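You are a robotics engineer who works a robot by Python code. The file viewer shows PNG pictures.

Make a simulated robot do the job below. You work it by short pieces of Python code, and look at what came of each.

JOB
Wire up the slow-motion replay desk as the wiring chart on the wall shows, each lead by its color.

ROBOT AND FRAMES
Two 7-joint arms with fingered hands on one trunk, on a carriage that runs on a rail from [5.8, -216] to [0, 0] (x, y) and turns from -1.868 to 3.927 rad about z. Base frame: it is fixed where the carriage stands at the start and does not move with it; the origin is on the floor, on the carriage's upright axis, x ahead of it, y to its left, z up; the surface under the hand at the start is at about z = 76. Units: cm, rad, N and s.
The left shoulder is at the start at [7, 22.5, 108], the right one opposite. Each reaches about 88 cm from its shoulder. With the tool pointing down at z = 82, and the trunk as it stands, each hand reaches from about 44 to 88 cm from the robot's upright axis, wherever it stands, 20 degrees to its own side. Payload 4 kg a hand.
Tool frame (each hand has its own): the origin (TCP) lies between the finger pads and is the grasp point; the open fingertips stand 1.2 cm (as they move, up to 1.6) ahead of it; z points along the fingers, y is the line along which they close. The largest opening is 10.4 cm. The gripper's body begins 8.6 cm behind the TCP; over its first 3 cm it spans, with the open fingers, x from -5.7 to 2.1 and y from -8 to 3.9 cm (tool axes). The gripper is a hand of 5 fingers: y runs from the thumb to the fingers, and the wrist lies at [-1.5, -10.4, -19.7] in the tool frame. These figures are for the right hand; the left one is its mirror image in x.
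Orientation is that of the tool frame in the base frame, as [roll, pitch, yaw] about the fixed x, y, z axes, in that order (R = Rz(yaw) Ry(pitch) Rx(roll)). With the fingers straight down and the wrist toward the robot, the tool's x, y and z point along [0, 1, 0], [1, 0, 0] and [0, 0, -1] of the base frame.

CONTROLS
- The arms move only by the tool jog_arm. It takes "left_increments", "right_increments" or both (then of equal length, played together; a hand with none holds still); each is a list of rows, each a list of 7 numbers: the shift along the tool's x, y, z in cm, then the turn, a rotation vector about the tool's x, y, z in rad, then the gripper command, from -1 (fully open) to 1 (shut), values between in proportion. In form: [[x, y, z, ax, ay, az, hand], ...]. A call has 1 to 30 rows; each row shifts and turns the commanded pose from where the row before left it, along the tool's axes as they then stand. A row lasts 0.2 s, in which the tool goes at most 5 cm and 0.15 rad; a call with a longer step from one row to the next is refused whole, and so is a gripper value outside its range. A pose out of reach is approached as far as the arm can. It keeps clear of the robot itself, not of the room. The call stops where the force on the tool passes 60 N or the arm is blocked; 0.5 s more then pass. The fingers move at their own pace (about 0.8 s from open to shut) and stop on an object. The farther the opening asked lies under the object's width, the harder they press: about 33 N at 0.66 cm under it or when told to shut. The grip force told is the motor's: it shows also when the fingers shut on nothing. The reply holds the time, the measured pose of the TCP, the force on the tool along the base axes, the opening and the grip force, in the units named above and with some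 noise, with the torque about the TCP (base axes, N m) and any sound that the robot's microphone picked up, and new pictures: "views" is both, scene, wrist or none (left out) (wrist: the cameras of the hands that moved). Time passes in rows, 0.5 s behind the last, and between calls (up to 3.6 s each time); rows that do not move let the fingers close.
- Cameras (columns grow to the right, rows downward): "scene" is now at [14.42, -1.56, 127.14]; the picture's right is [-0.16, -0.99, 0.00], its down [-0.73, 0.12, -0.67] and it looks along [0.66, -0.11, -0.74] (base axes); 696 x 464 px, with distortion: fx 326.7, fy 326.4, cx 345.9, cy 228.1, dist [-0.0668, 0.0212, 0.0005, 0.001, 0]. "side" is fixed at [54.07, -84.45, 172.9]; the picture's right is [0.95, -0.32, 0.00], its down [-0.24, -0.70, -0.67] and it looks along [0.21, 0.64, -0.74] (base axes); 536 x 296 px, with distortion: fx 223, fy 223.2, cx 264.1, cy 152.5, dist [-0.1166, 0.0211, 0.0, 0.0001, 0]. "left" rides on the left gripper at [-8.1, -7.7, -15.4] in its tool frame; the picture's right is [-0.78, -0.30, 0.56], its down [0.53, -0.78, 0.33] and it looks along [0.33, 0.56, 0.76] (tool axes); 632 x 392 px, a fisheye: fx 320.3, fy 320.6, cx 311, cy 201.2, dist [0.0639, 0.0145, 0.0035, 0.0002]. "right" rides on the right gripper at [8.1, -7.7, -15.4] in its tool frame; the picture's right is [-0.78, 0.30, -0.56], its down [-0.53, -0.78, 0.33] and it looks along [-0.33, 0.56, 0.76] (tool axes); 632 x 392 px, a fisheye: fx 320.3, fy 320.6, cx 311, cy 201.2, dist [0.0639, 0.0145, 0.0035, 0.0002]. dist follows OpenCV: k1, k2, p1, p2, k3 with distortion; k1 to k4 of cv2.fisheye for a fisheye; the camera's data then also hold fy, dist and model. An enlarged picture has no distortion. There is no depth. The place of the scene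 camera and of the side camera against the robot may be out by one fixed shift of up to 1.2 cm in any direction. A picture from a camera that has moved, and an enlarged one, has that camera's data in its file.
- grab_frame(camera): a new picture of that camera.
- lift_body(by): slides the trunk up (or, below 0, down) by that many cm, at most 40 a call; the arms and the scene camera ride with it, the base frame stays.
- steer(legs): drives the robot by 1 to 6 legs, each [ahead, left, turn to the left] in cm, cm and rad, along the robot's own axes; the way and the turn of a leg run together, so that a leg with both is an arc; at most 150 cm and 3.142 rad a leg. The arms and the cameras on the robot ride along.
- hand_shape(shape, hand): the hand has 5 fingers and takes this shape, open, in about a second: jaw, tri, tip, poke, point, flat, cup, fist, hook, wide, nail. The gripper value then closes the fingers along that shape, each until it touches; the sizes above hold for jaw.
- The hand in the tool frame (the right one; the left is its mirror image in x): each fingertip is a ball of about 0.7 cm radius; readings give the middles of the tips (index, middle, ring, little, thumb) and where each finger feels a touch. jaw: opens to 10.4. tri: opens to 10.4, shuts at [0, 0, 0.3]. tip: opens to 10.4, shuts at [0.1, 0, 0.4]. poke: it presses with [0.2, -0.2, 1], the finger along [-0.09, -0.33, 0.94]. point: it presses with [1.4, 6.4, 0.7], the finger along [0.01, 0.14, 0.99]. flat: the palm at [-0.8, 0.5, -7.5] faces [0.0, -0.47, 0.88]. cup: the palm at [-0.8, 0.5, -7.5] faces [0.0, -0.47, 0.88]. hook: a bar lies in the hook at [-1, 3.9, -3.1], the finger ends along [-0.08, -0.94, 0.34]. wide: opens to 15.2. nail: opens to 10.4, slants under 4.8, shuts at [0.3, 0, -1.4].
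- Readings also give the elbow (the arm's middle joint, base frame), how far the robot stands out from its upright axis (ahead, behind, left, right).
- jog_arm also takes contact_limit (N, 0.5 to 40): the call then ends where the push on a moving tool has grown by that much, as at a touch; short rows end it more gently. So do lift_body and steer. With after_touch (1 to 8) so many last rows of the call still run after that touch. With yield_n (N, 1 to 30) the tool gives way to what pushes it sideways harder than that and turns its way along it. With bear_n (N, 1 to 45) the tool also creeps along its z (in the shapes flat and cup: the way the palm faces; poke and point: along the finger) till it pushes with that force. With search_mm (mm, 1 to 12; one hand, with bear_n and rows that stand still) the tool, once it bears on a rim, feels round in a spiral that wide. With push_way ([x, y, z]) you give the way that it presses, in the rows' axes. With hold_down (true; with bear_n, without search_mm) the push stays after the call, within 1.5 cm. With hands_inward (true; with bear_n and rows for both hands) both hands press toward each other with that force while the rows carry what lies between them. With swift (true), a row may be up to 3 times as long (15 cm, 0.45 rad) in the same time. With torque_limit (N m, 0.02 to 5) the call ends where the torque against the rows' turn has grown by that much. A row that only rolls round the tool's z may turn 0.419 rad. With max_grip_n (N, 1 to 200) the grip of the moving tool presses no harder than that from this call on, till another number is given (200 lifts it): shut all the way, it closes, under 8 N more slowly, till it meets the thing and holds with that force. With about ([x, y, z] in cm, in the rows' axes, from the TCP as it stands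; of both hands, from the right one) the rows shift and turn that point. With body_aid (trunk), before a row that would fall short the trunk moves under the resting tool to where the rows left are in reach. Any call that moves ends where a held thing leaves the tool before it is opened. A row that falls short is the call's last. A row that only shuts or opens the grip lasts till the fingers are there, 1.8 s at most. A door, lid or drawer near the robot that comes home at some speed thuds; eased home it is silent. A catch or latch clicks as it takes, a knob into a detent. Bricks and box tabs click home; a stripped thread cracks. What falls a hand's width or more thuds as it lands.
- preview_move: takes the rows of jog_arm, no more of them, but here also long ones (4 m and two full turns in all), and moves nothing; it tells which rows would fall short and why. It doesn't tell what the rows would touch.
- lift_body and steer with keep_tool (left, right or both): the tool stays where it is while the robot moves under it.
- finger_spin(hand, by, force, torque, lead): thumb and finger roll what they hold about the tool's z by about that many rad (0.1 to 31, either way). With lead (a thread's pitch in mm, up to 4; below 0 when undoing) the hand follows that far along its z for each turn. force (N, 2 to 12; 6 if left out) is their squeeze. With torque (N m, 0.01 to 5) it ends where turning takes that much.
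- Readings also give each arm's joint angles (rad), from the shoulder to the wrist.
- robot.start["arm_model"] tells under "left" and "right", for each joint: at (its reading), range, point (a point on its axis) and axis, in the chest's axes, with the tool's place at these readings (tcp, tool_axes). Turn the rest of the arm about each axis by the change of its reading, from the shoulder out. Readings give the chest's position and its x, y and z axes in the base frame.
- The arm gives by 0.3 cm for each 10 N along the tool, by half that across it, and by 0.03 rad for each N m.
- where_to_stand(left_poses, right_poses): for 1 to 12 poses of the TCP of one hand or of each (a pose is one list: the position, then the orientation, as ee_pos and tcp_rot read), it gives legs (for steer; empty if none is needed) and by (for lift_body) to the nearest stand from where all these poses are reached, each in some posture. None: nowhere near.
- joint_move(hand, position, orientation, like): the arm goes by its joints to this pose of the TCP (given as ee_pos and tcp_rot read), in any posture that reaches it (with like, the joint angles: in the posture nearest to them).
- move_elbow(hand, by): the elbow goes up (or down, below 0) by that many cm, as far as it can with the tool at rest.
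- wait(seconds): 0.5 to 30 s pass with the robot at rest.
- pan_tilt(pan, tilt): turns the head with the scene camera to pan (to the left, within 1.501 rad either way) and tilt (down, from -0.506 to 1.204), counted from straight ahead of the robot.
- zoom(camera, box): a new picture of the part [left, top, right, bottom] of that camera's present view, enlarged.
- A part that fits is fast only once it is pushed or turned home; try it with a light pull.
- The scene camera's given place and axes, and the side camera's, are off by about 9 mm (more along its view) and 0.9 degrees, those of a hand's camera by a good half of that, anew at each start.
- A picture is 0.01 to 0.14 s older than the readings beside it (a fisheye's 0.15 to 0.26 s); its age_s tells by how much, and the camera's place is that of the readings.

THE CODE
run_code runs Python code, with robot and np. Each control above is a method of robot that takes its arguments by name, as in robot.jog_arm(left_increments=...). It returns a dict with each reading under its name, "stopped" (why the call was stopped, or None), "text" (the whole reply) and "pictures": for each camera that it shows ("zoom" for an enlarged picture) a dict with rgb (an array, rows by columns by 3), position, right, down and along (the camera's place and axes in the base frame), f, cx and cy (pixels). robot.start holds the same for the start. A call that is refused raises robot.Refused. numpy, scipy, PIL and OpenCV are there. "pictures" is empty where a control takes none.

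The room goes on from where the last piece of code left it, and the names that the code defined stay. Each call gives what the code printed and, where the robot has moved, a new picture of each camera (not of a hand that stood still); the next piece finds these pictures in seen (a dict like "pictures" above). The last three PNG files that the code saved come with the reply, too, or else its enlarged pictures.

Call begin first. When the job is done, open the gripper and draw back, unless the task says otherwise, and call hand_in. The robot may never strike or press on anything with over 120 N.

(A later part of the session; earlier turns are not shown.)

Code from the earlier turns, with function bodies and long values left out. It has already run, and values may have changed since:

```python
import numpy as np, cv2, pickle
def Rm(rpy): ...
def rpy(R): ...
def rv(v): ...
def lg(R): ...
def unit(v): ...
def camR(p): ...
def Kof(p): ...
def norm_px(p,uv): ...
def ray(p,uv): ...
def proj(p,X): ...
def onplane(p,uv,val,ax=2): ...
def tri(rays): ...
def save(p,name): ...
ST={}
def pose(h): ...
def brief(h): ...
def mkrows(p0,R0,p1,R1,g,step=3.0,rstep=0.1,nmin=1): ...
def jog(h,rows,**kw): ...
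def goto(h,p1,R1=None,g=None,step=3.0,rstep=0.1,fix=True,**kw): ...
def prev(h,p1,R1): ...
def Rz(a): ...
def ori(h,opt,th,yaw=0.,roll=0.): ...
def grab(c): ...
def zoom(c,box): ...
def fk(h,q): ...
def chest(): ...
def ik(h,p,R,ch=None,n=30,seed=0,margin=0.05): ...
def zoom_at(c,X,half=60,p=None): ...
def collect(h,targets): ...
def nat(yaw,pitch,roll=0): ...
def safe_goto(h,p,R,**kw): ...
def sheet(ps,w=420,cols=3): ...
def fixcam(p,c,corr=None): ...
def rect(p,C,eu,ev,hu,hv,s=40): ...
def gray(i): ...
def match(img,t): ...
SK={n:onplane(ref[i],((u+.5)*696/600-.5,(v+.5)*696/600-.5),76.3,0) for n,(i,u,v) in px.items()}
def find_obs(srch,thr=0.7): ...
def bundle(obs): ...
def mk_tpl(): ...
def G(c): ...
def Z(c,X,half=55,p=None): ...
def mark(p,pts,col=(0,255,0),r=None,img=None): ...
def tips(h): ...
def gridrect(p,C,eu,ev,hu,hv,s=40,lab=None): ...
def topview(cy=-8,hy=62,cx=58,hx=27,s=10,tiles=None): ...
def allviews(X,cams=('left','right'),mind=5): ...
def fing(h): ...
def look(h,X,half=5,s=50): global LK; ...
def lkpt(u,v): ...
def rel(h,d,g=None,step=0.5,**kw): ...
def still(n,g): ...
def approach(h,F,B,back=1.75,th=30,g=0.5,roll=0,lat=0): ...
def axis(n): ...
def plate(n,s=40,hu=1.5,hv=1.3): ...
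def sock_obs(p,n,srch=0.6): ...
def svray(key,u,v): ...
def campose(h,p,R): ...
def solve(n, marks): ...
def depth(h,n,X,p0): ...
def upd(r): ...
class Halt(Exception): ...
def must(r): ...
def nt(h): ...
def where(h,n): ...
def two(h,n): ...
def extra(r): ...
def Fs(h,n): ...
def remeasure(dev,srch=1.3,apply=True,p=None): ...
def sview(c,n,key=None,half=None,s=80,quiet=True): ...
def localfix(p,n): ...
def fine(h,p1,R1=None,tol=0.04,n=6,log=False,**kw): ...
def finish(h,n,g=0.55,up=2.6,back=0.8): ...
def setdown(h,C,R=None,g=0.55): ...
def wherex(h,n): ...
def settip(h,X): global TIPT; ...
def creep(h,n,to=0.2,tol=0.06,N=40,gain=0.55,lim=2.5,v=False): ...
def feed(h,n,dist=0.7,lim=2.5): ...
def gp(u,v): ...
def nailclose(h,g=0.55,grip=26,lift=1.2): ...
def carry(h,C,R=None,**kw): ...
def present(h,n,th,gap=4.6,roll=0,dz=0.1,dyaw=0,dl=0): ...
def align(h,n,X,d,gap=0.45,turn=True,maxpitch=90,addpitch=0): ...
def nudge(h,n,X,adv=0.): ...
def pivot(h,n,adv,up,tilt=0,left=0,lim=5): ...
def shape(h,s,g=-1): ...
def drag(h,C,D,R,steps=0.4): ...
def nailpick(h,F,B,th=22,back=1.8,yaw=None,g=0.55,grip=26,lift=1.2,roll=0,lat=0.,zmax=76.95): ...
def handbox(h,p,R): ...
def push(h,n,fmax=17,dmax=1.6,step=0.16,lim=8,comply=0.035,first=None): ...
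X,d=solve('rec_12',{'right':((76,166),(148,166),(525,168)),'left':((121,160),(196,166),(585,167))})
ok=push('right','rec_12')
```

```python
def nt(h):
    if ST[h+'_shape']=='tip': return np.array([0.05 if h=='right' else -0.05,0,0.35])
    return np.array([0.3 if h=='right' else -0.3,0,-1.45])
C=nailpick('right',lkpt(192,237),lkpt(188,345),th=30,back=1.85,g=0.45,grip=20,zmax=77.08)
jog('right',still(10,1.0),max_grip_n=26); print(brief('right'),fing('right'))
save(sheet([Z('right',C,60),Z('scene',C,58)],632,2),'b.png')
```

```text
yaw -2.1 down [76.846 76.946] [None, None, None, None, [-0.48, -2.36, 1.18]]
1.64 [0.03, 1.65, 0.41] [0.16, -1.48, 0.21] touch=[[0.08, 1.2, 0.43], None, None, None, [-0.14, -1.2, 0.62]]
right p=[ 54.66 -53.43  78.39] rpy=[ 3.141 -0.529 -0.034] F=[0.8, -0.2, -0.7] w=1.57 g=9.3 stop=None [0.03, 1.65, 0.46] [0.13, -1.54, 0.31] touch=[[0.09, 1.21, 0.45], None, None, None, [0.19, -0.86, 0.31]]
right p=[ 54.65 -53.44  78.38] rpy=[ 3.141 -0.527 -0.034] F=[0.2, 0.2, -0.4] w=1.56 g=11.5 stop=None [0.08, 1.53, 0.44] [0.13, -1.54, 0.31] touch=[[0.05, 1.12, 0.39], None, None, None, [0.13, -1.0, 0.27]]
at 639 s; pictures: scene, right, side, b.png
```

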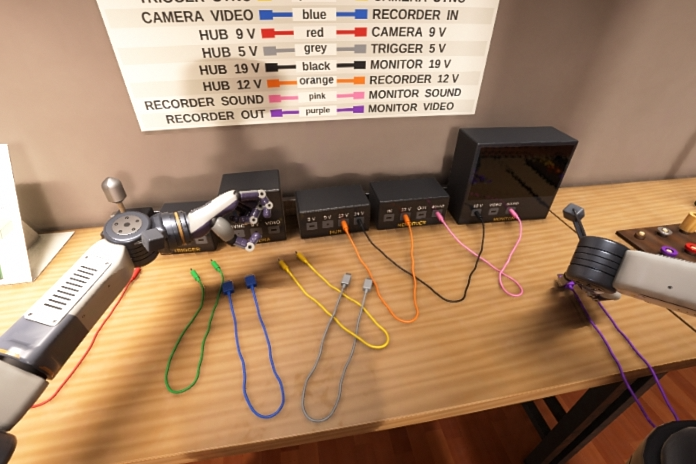

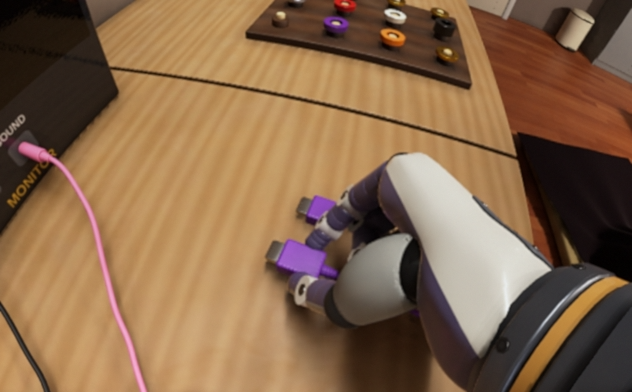

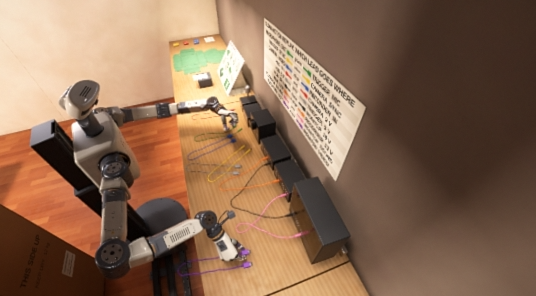

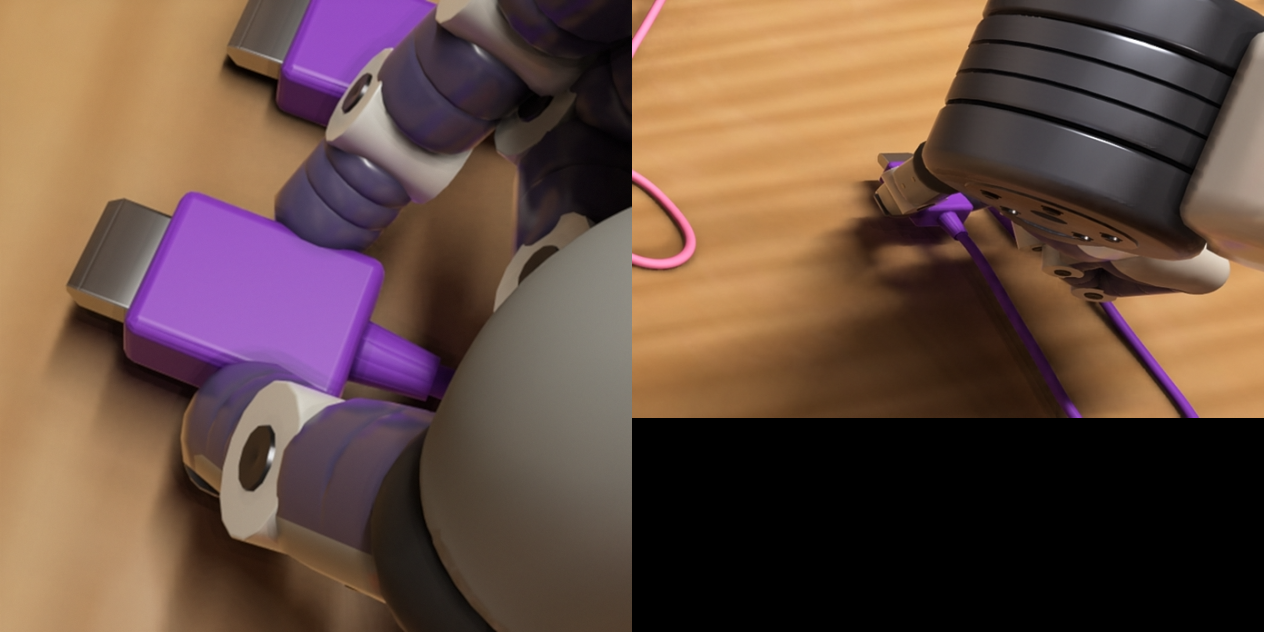

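```python
carry('right',[58,-50,84]); carry('right',[68,-32,84],ori('right','A',30,3))
present('right','rec_out',29,gap=4.4,dz=0.3)
print(safe_goto('left',[66,4,93],nat(-66,45,-28)),ST['left_elbow'])
two('right','rec_out');
save(Z('left',SK['rec_out']-[2,0,0],53),'b.png')
```

```text
right p=[ 76.66 -29.24  80.73] rpy=[-3.139 -0.509  0.029] F=[-0.4, -0.3, 0.2] w=1.51 g=11.7 stop=None [0.0, 1.6, 0.37] [0.16, -1.39, 0.36] touch=[[0.03, 1.29, 0.33], None, None, None, [0.11, -0.94, 0.33]]
True [30.54, 34.44, 94.76]
at 648 s; pictures: scene, right, left, side, a.png, b.png
```

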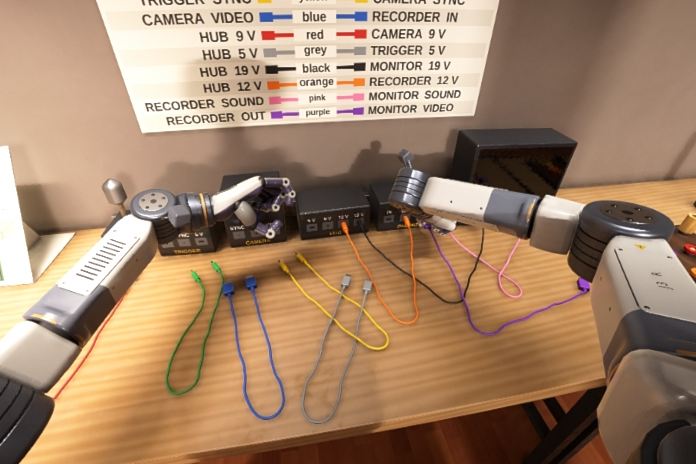

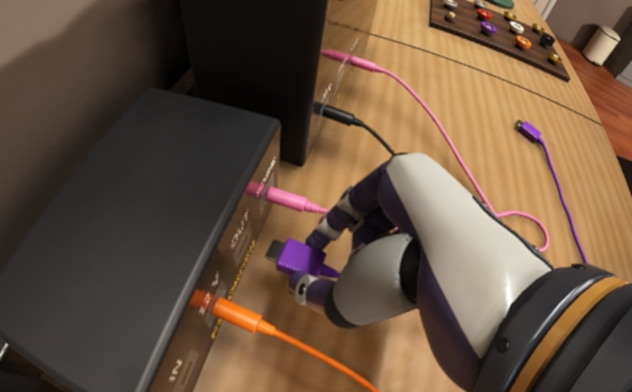

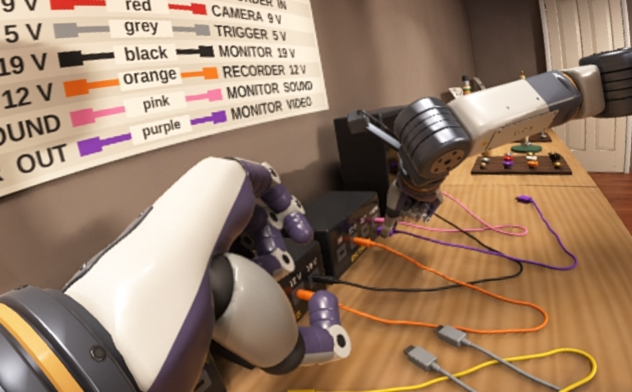

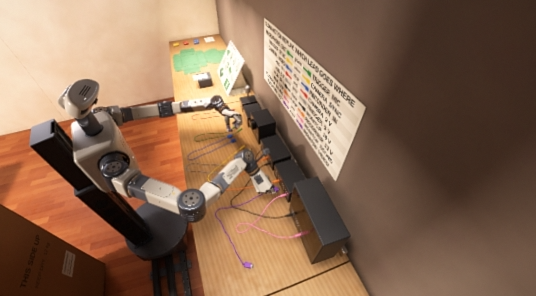

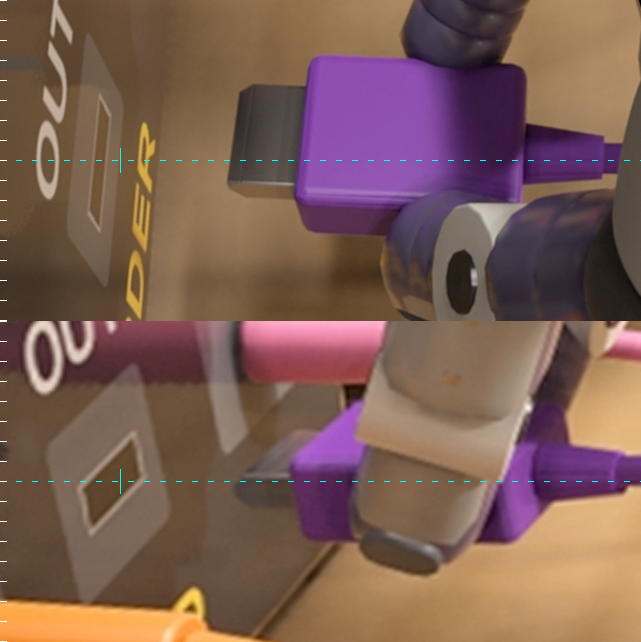

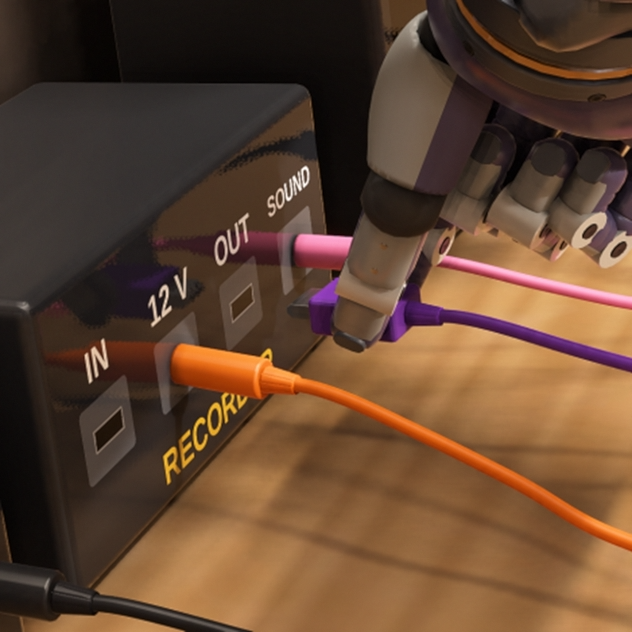

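```python
X,d=solve('rec_out',{'right':((98,162),(233,141),(604,158)),'left':((111,162),(262,148),(626,151))})
align('right','rec_out',X,d,0.5)
two('right','rec_out');
```

```text
tip along -1.72 left -0.25 up 0.08 | yaw -3.3 pitch -1.1 res [0.05 0.05]
[-0.61  0.08 -0.12] right p=[ 77.75 -29.1   80.59] rpy=[-3.137 -0.528  0.084] F=[1.3, -1.0, -0.7] w=1.51 g=11.7 stop=None
at 649 s; pictures: scene, right, side, a.png
```

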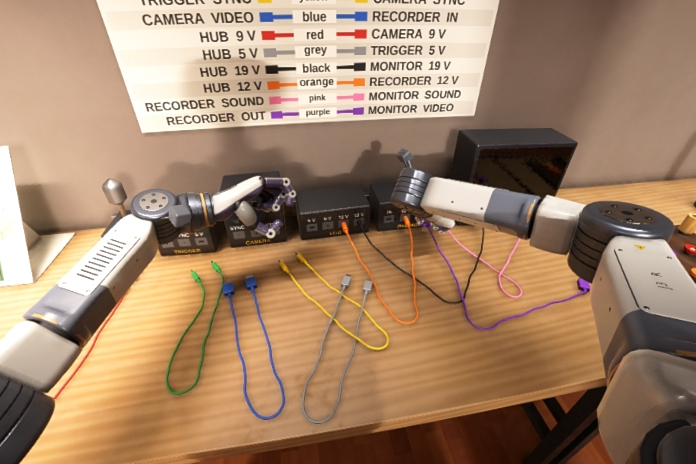

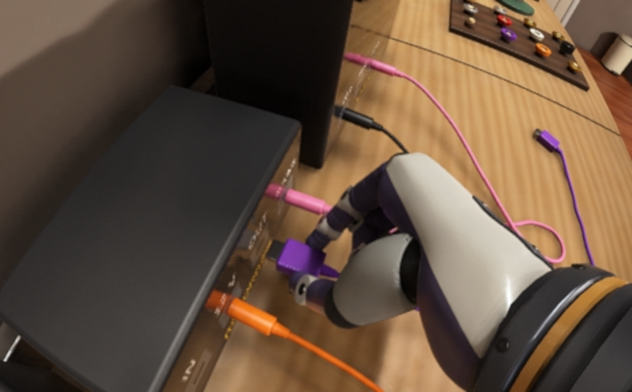

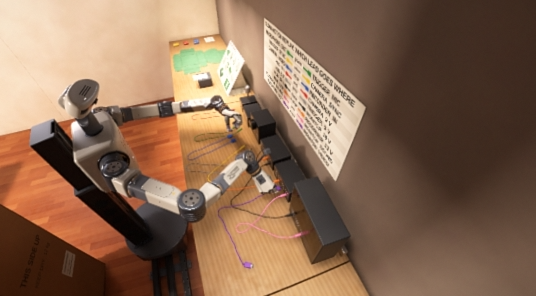

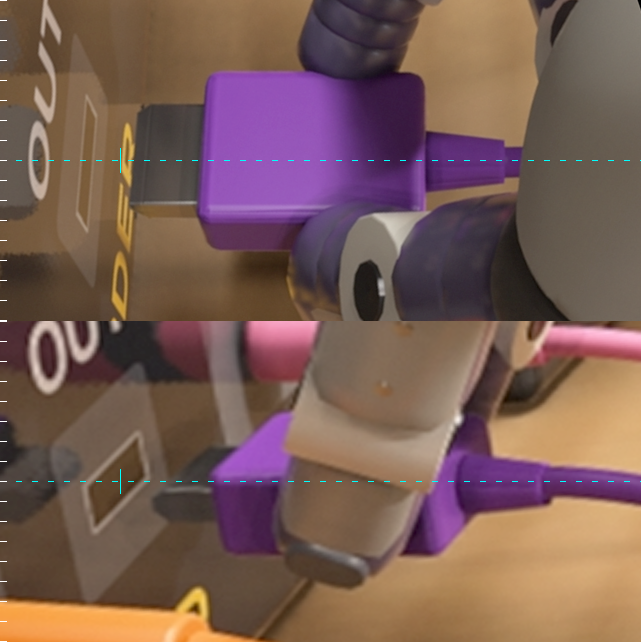

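```python
X,d=solve('rec_out',{'right':((87,164),(135,160.5),(505,162)),'left':((116,162),(181,164),(550,163))})
nudge('right','rec_out',X,0.3)
feed('right','rec_out',0.8)
two('right','rec_out');
```

```text
tip along -0.64 left -0.07 up -0.06 | yaw -0.4 pitch -0.4 res [0.08 0.08]
feed [-0.12 -0.02  0.09] [-2.1  1.  -0.6] 1.49 16.6 stopped in row 8 (right hand): the force on the tool changed by as much as was asked; the
at 652 s; pictures: scene, right, side, a.png
```

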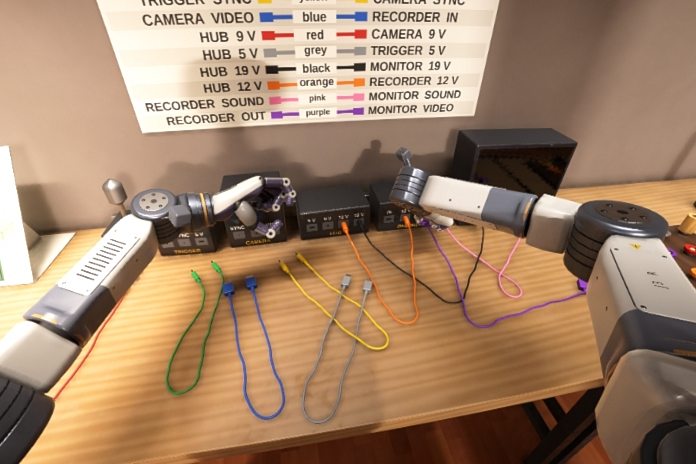

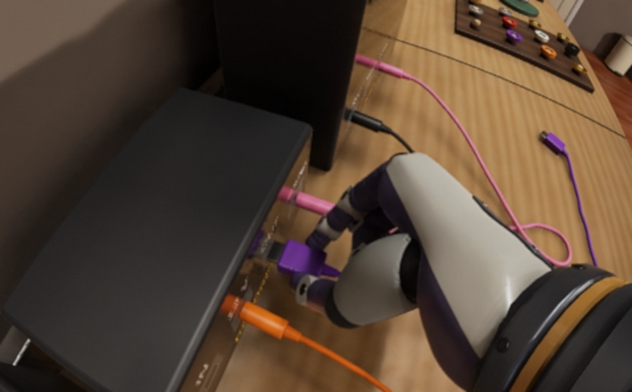

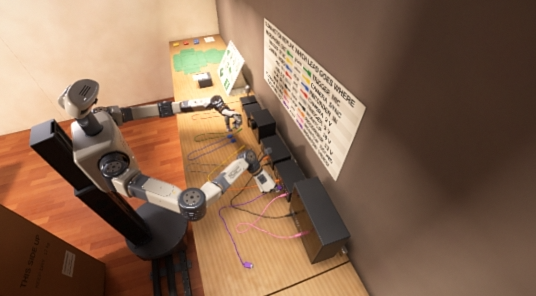

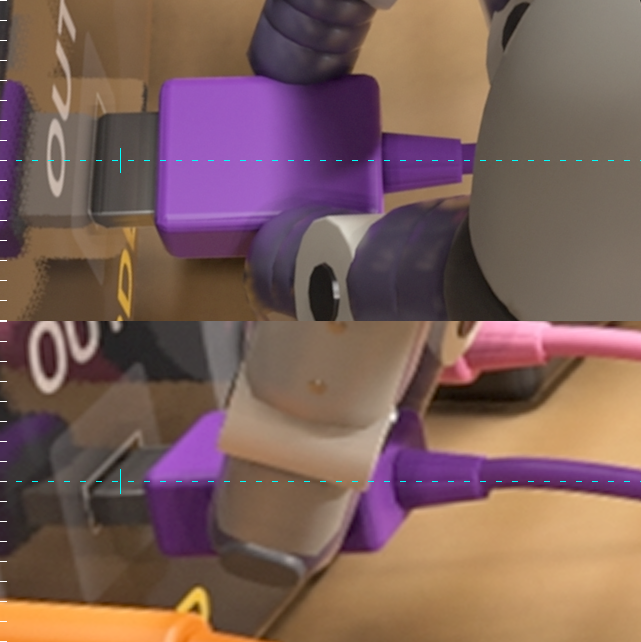

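```python
a,l=axis('rec_out')
rel('right',-a*0.1); rel('right',-l*0.1+[0,0,0.0])
feed('right','rec_out',0.6,lim=3)
ok=push('right','rec_out',fmax=5.5,dmax=0.5)
two('right','rec_out');
```

```text
feed [ 0.16 -0.2  -0.04] [-2.3 -0.6  0.5] 1.49 25.0 stopped in row 6 (right hand): the force on the tool changed by as much as was asked; the 
   [ 0.38 -0.06 -0.01] [-2.5 -0.   0.2] 1.51 26.1 
   [ 0.37 -0.16  0.09] [-5.2  0.3  0.3] 1.47 25.5 
   [ 0.48 -0.06 -0.09] [-8.5 -1.5  1.8] 1.47 25.9
at 660 s; pictures: scene, right, side, a.png
```

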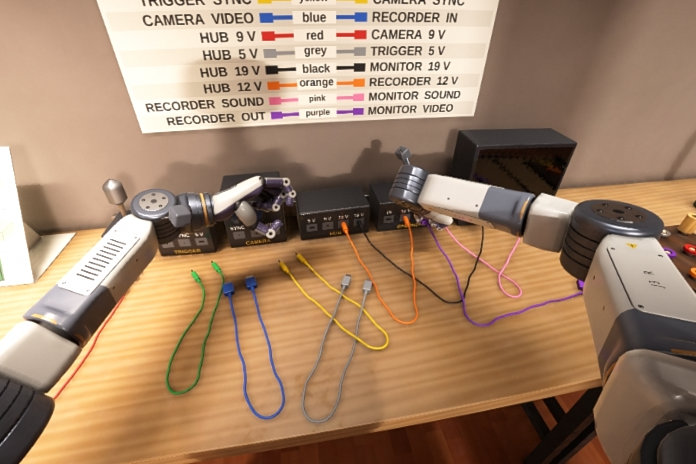

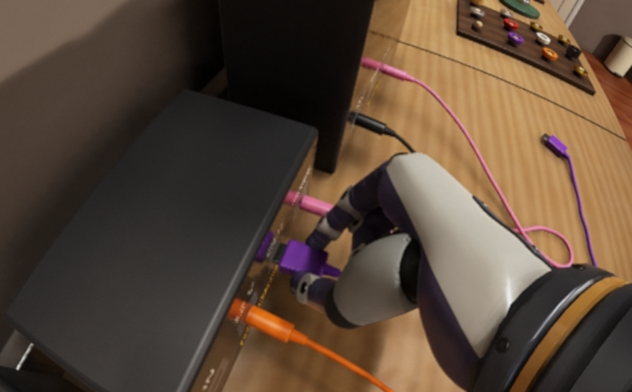

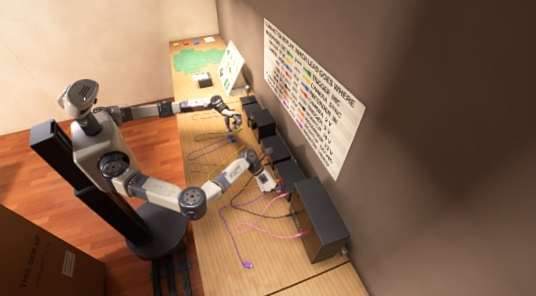

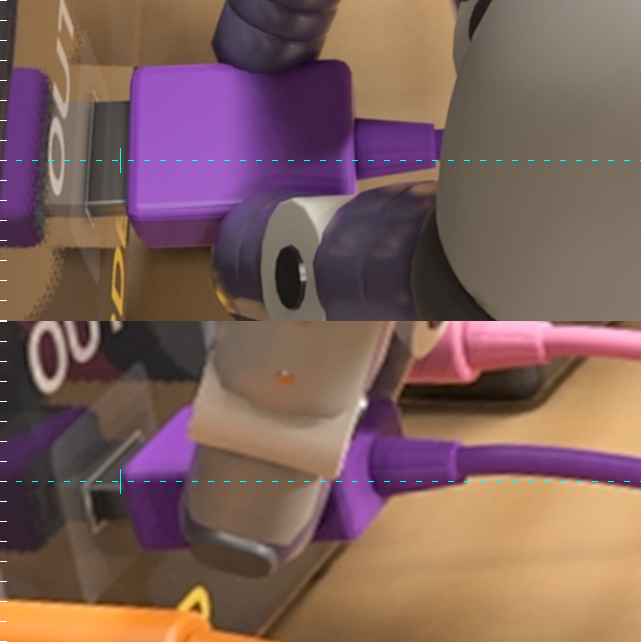

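```python
rel('right',l*0.1+[0,0,-0.06])
ok=push('right','rec_out',fmax=18); print(ok,fing('right'))
if ok:
    finish('right','rec_out',g=0.47,back=1.5,up=3.0)
    goto('right',[70,-36,88],ori('right','A',30,0),fix=False)
    save(Z('left',SK['rec_out'],53),'b.png')
    goto('right',[52,-56,84],ori('right','A',32,0),fix=False); print(brief('right'),ST['right_elbow'],ST['right_joint angles'])
    save(look('right',[55.5,-57,77.2],7,40),'a.png')
else: two('right','rec_out')
```

```text
[ 0.51 -0.12 -0.08] [-8.7 -2.   1.2] 1.46 26.3 
   [ 0.53 -0.2  -0.01] [-11.6  -1.    1.5] 1.46 26.4 
   [ 0.79 -0.11  0.02] [-9.9 -0.9  1. ] 1.46 25.9 heard: snap
True [0.03, 1.52, 0.42] [0.2, -1.42, 0.3] touch=[[0.0, 1.1, 0.37], None, None, None, [0.11, -0.95, 0.3]]
pull test [ 0.81  0.02 -0.15] [ 2.7  0.3 -0.5] 
right p=[ 79.2  -28.99  80.51] rpy=[-3.134 -0.526  0.084] F=[-0.3, 0.6, -0.5] w=2.77 g=0.0 stop=None
right p=[ 51.91 -55.92  84.1 ] rpy=[-3.139 -0.553  0.001] F=[0.0, -0.9, -0.1] w=2.76 g=0.1 stop=None [10.09, -53.1, 107.18] [1.368, 2.044, -1.593, 2.049, -2.433, 1.201, -0.808]
at 679 s; pictures: scene, right, side, b.png, a.png
```

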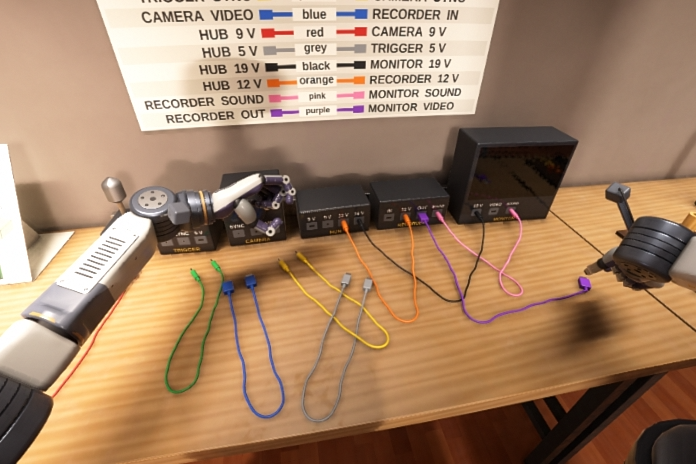

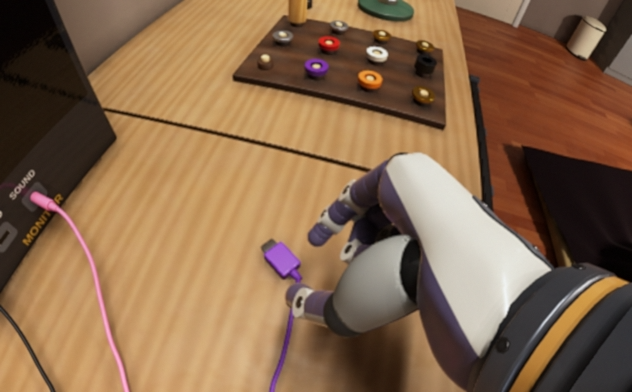

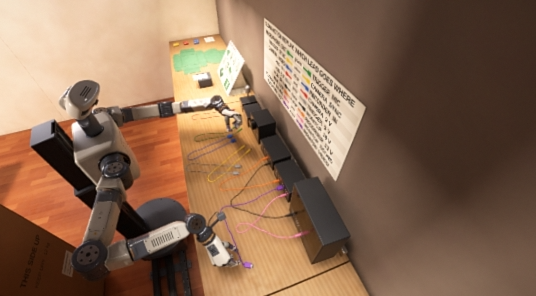

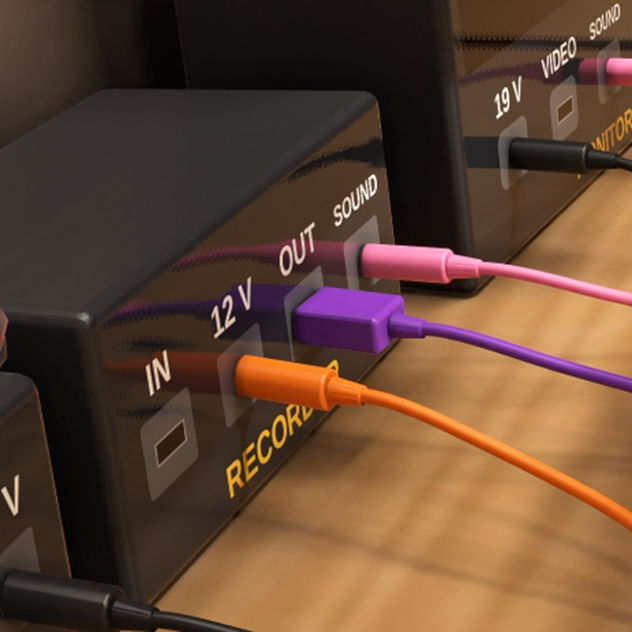

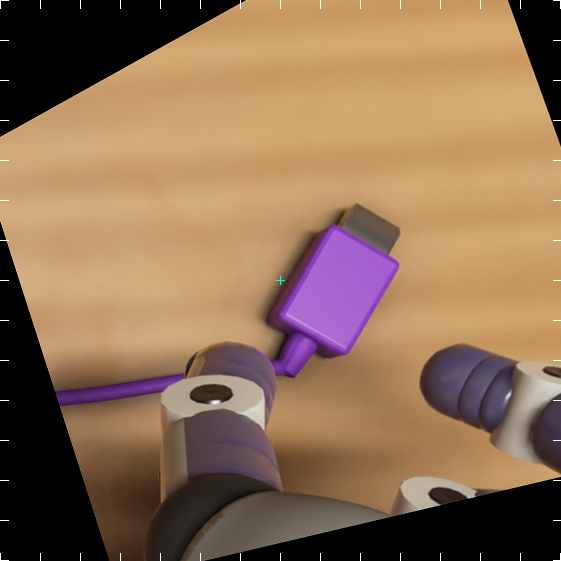

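```python
C=nailpick('right',lkpt(366,244),lkpt(311,335),th=32,back=1.9,g=0.43,grip=26,zmax=77.1)
carry('right',[57,-56,84],ori('right','A',32,-15)); carry('right',[68,-49,84],ori('right','A',32,-2))
present('right','mon_vid',32,gap=4.4,dz=0.3)
print(safe_goto('left',[65,-8,95],nat(-66,43,-28)),ST['left_elbow'])
two('right','mon_vid');
```

```text
yaw -31.1 down [76.843 76.958] [None, None, None, None, [-0.45, -2.48, 1.2]]
1.6 [-0.04, 1.51, 0.32] [0.13, -1.6, 0.28] touch=[[-0.11, 1.16, 0.6], None, None, None, [-0.15, -1.3, 0.62]]
right p=[ 54.58 -58.07  78.26] rpy=[-3.135 -0.565 -0.547] F=[0.6, -0.1, 0.1] w=1.31 g=11.5 stop=None [0.16, 1.5, 0.47] [0.08, -1.54, 0.31] touch=[[0.04, 1.15, 0.36], None, None, None, [0.1, -1.01, 0.3]]
right p=[ 75.7  -48.71  80.68] rpy=[-3.139 -0.563 -0.037] F=[-0.4, 0.5, -0.5] w=1.4 g=11.7 stop=None [0.16, 1.5, 0.47] [0.12, -1.54, 0.32] touch=[[0.0, 1.04, 0.4], None, None, None, [0.08, -0.99, 0.35]]
True [32.79, 29.13, 98.7]
at 697 s; pictures: scene, right, left, side, a.png
```

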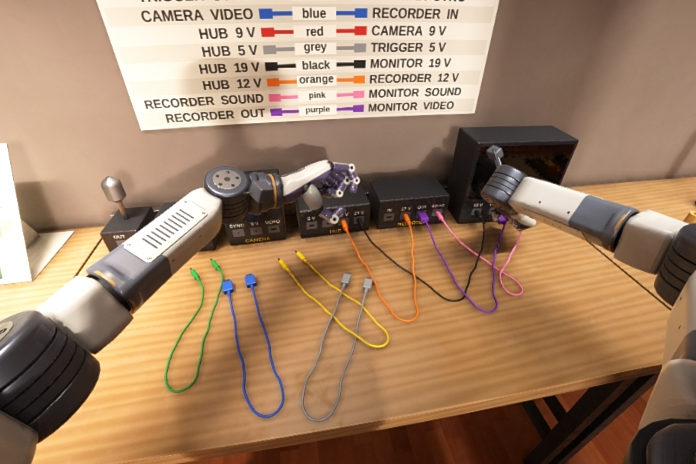

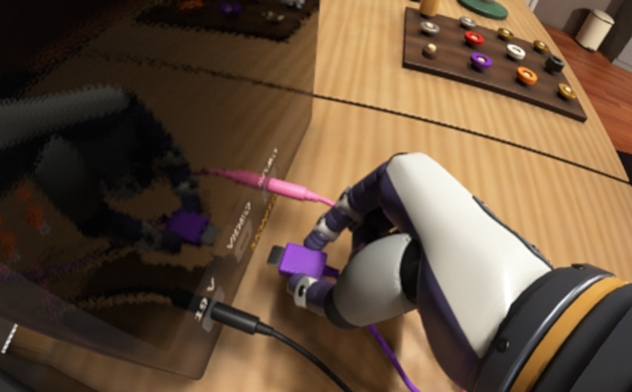

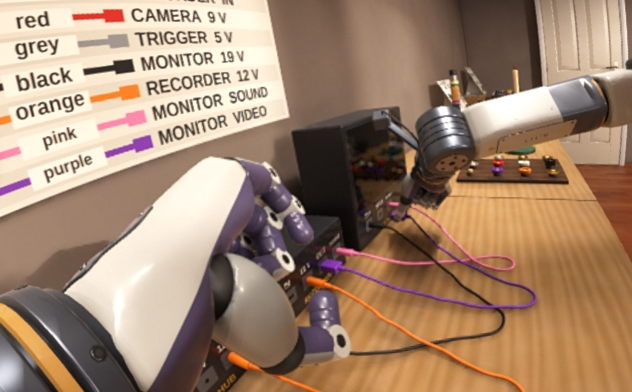

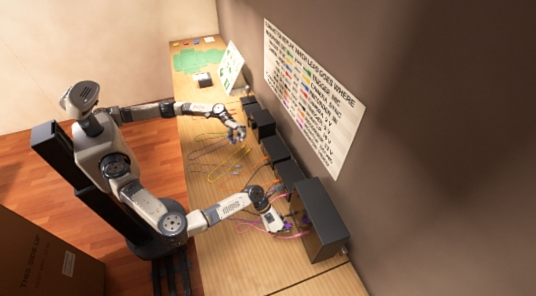

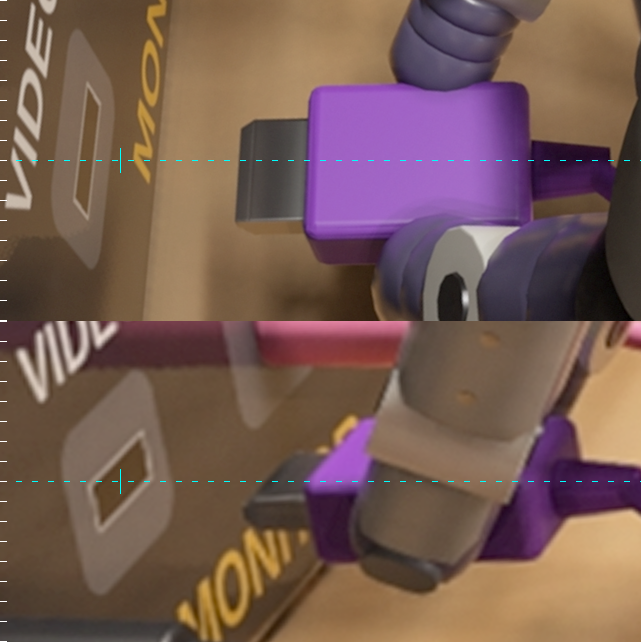

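```python
X,d=solve('mon_vid',{'right':((87,151),(240,176.5),(610,170)),'left':((120,160),(268,171),(638,165))})
align('right','mon_vid',X,d,0.35)
two('right','mon_vid');
```

```text
tip along -1.95 left 0.34 up 0.01 | yaw 0.9 pitch -0.6 res [0.03 0.03]
[-0.34  0.15 -0.12] right p=[ 77.15 -48.99  80.56] rpy=[-3.133 -0.571 -0.059] F=[0.3, -0.8, -0.6] w=1.34 g=11.8 stop=None
at 699 s; pictures: scene, right, side, a.png
```

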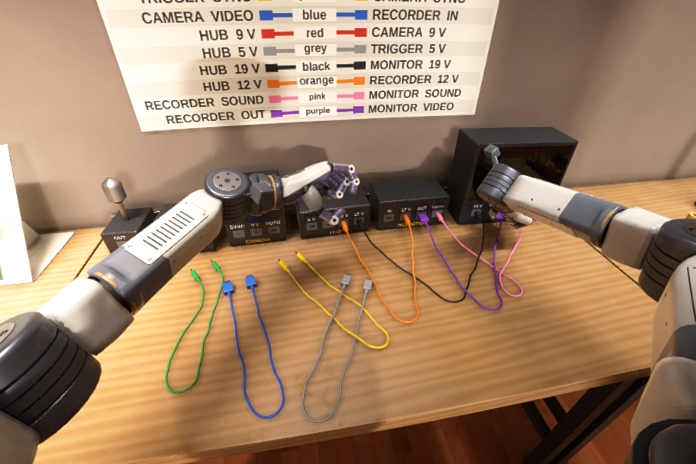

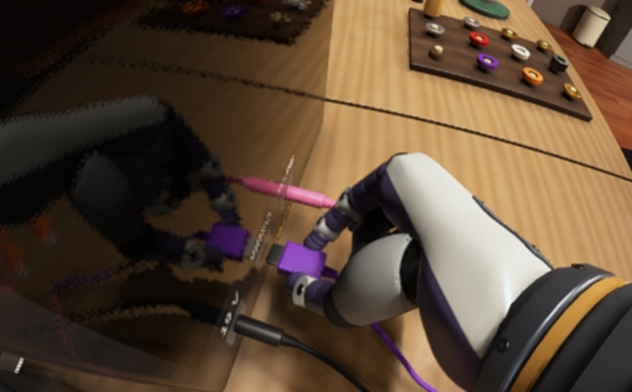

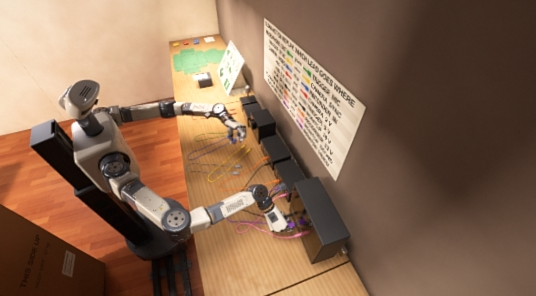

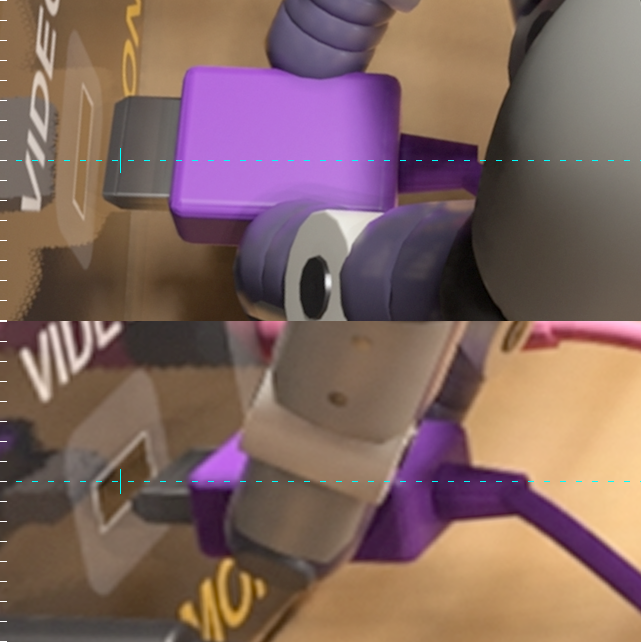

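```python
X,d=solve('mon_vid',{'right':((82,152),(109,152.5),(478,166)),'left':((123,160),(158,165.5),(528,173))})
align('right','mon_vid',X,d,0.25)
feed('right','mon_vid',0.7,lim=3)
two('right','mon_vid');
```

```text
tip along -0.35 left -0.03 up -0.09 | yaw -2.1 pitch 0.3 res [0.04 0.04]
[-0.34 -0.22 -0.12] right p=[ 77.16 -49.28  80.56] rpy=[-3.134 -0.561 -0.021] F=[-0.2, -0.3, 0.6] w=1.34 g=12.2 stop=None
feed [ 0.15 -0.17  0.15] [-3.1 -0.3  0.1] 1.34 22.0 stopped in row 9 (right hand): the force on the tool changed by as much as was asked; the
at 702 s; pictures: scene, right, side, a.png
```

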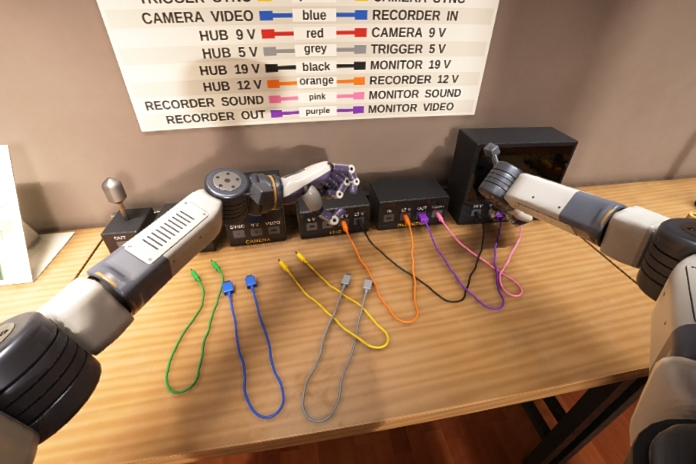

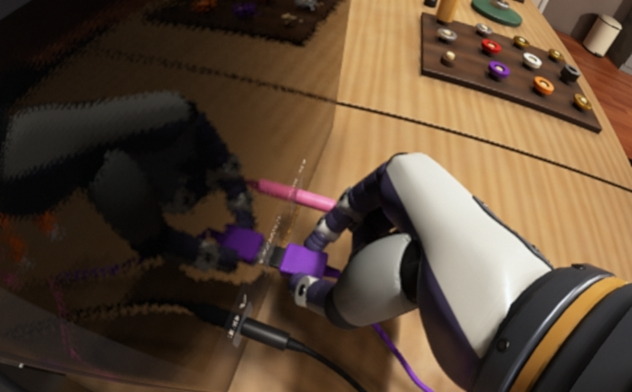

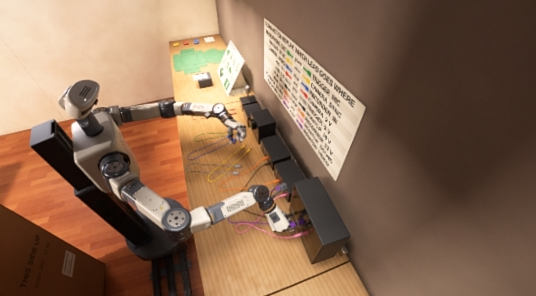

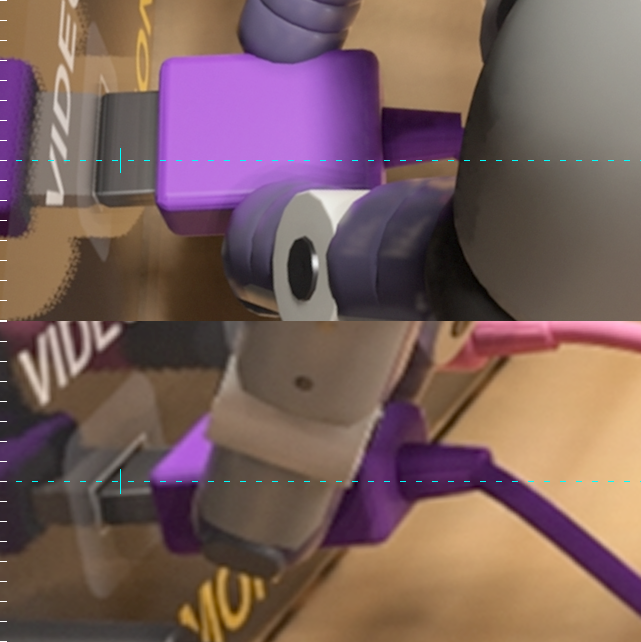

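```python
a,l=axis('mon_vid')
rel('right',-a*0.22); upd(robot.wait(seconds=1.0)); print(brief('right'))
two('right','mon_vid');
```

```text
right p=[ 77.5  -49.18  80.64] rpy=[-3.133 -0.562 -0.021] F=[0.6, -0.2, 0.0] w=1.4 g=11.8 stop=None
at 704 s; pictures: scene, side, a.png
```

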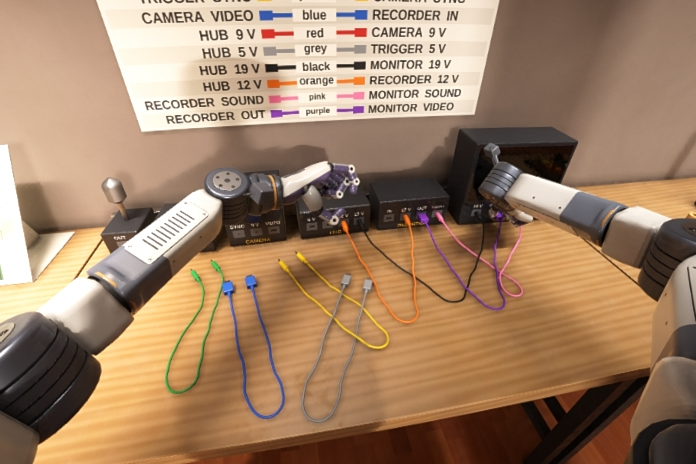

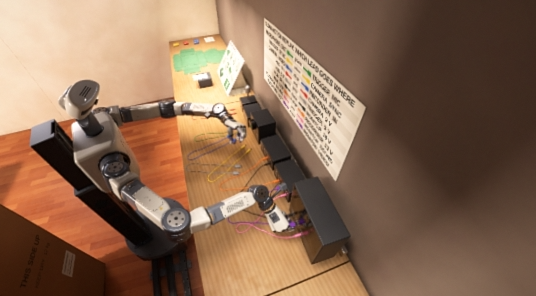

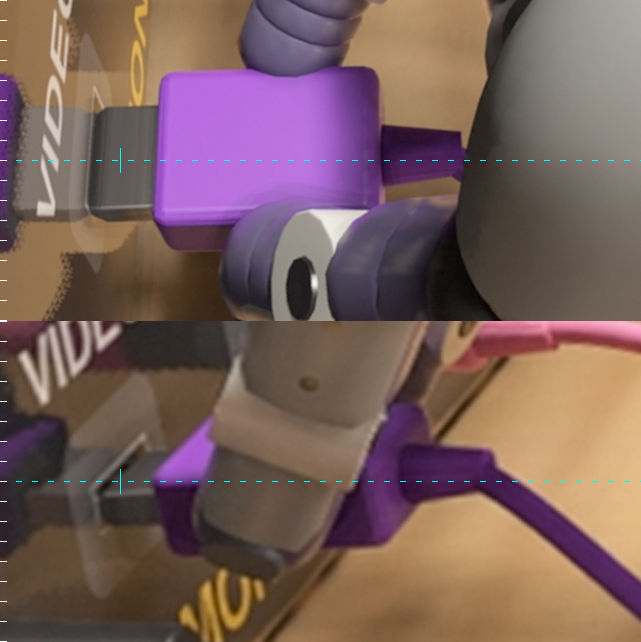

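```python
rel('right',-a*0.08); rel('right',-l*0.1+[0,0,0.03])
feed('right','mon_vid',0.6,lim=3)
ok=push('right','mon_vid',fmax=5.5,dmax=0.55)
two('right','mon_vid');
```

```text
feed [ 0.31 -0.16 -0.06] [-1.5 -0.9  0.2] 1.27 23.3 stopped in row 8 (right hand): the force on the tool changed by as much as was asked; the 
   [ 0.26 -0.14  0.06] [-3.  -1.1 -0.4] 1.29 25.7 
   [ 0.37 -0.25  0.14] [-5.6 -0.5  1.2] 1.28 25.9
at 709 s; pictures: scene, right, side, a.png
```

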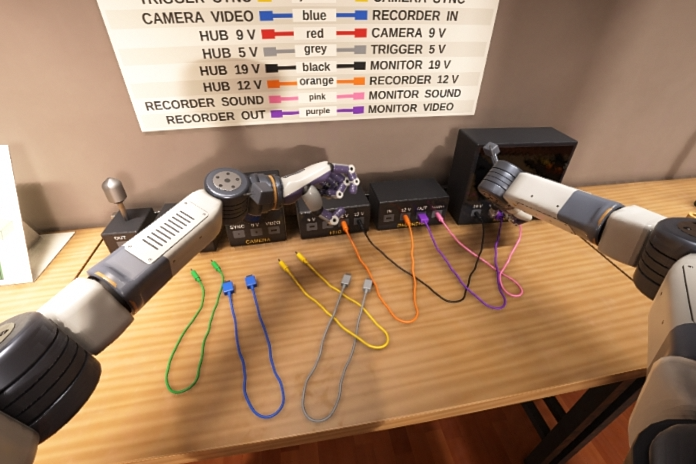

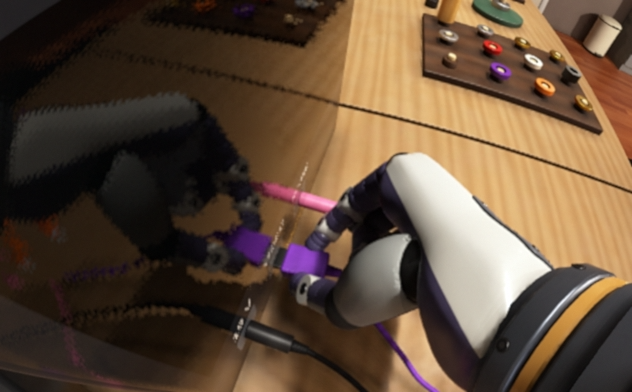

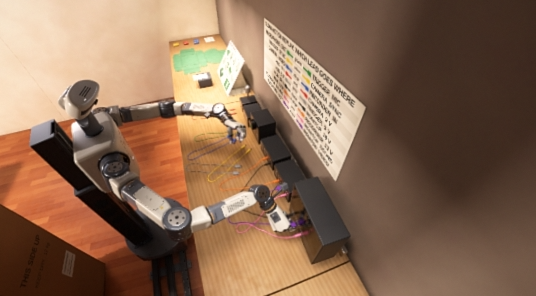

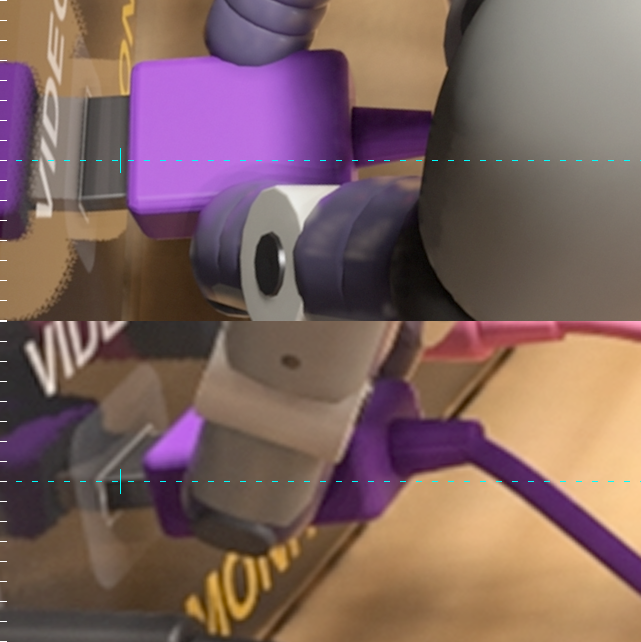

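```python
rel('right',l*0.05+[0,0,-0.18])
ok=push('right','mon_vid',fmax=18); print(ok,fing('right'))
if ok:
    finish('right','mon_vid',g=0.47,back=2.5,up=3.0)
    goto('right',[66,-48,90],ori('right','A',30,0),fix=False)
    save(Z('left',SK['mon_vid'],53),'b.png')
    print(safe_goto('left',[58,32,100],nat(-40,35,-20)),ST['left_elbow'])
    upd(robot.pan_tilt(pan=-0.25,tilt=0.7))
    save(topview(cy=8,hy=45,cx=58,hx=27,s=13,tiles=[(56,25,76),(56,-10,76)]),'a.png')
else: two('right','mon_vid')
```

```text
[ 0.49 -0.22 -0.02] [-6.6 -0.4  1. ] 1.28 26.1 
   [ 0.56 -0.14  0.04] [-8.3 -1.4  1.9] 1.28 25.9 
   [ 0.82 -0.18  0.11] [-11.8  -0.2   2. ] 1.28 25.8 
   [ 0.84 -0.17  0.12] [-12.9   0.9   1.2] 1.28 26.2 
   [ 0.89 -0.16  0.21] [-15.8   0.2   1. ] 1.28 26.5 
   [ 0.98 -0.19  0.22] [-16.3   1.1  -1. ] 1.3 26.7 
   [ 1.29 -0.21  0.12] [-16.7   0.2   0.3] 1.23 25.8 
   [ 1.34 -0.2   0.12] [-17.6  -0.1   1.1] 1.32 26.3 
   [ 1.52 -0.31  0.21] [-17.6  -1.1   1.9] 1.31 25.9 
   [ 1.63 -0.19  0.27] [-17.5   0.8   0.9] 1.31 25.9 
False [0.05, 1.38, 0.37] [-0.71, -1.38, 0.21] touch=[[-0.01, 1.09, 0.36], None, None, None, [-0.68, -0.86, 0.21]]
at 724 s; pictures: scene, right, side, a.png
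```

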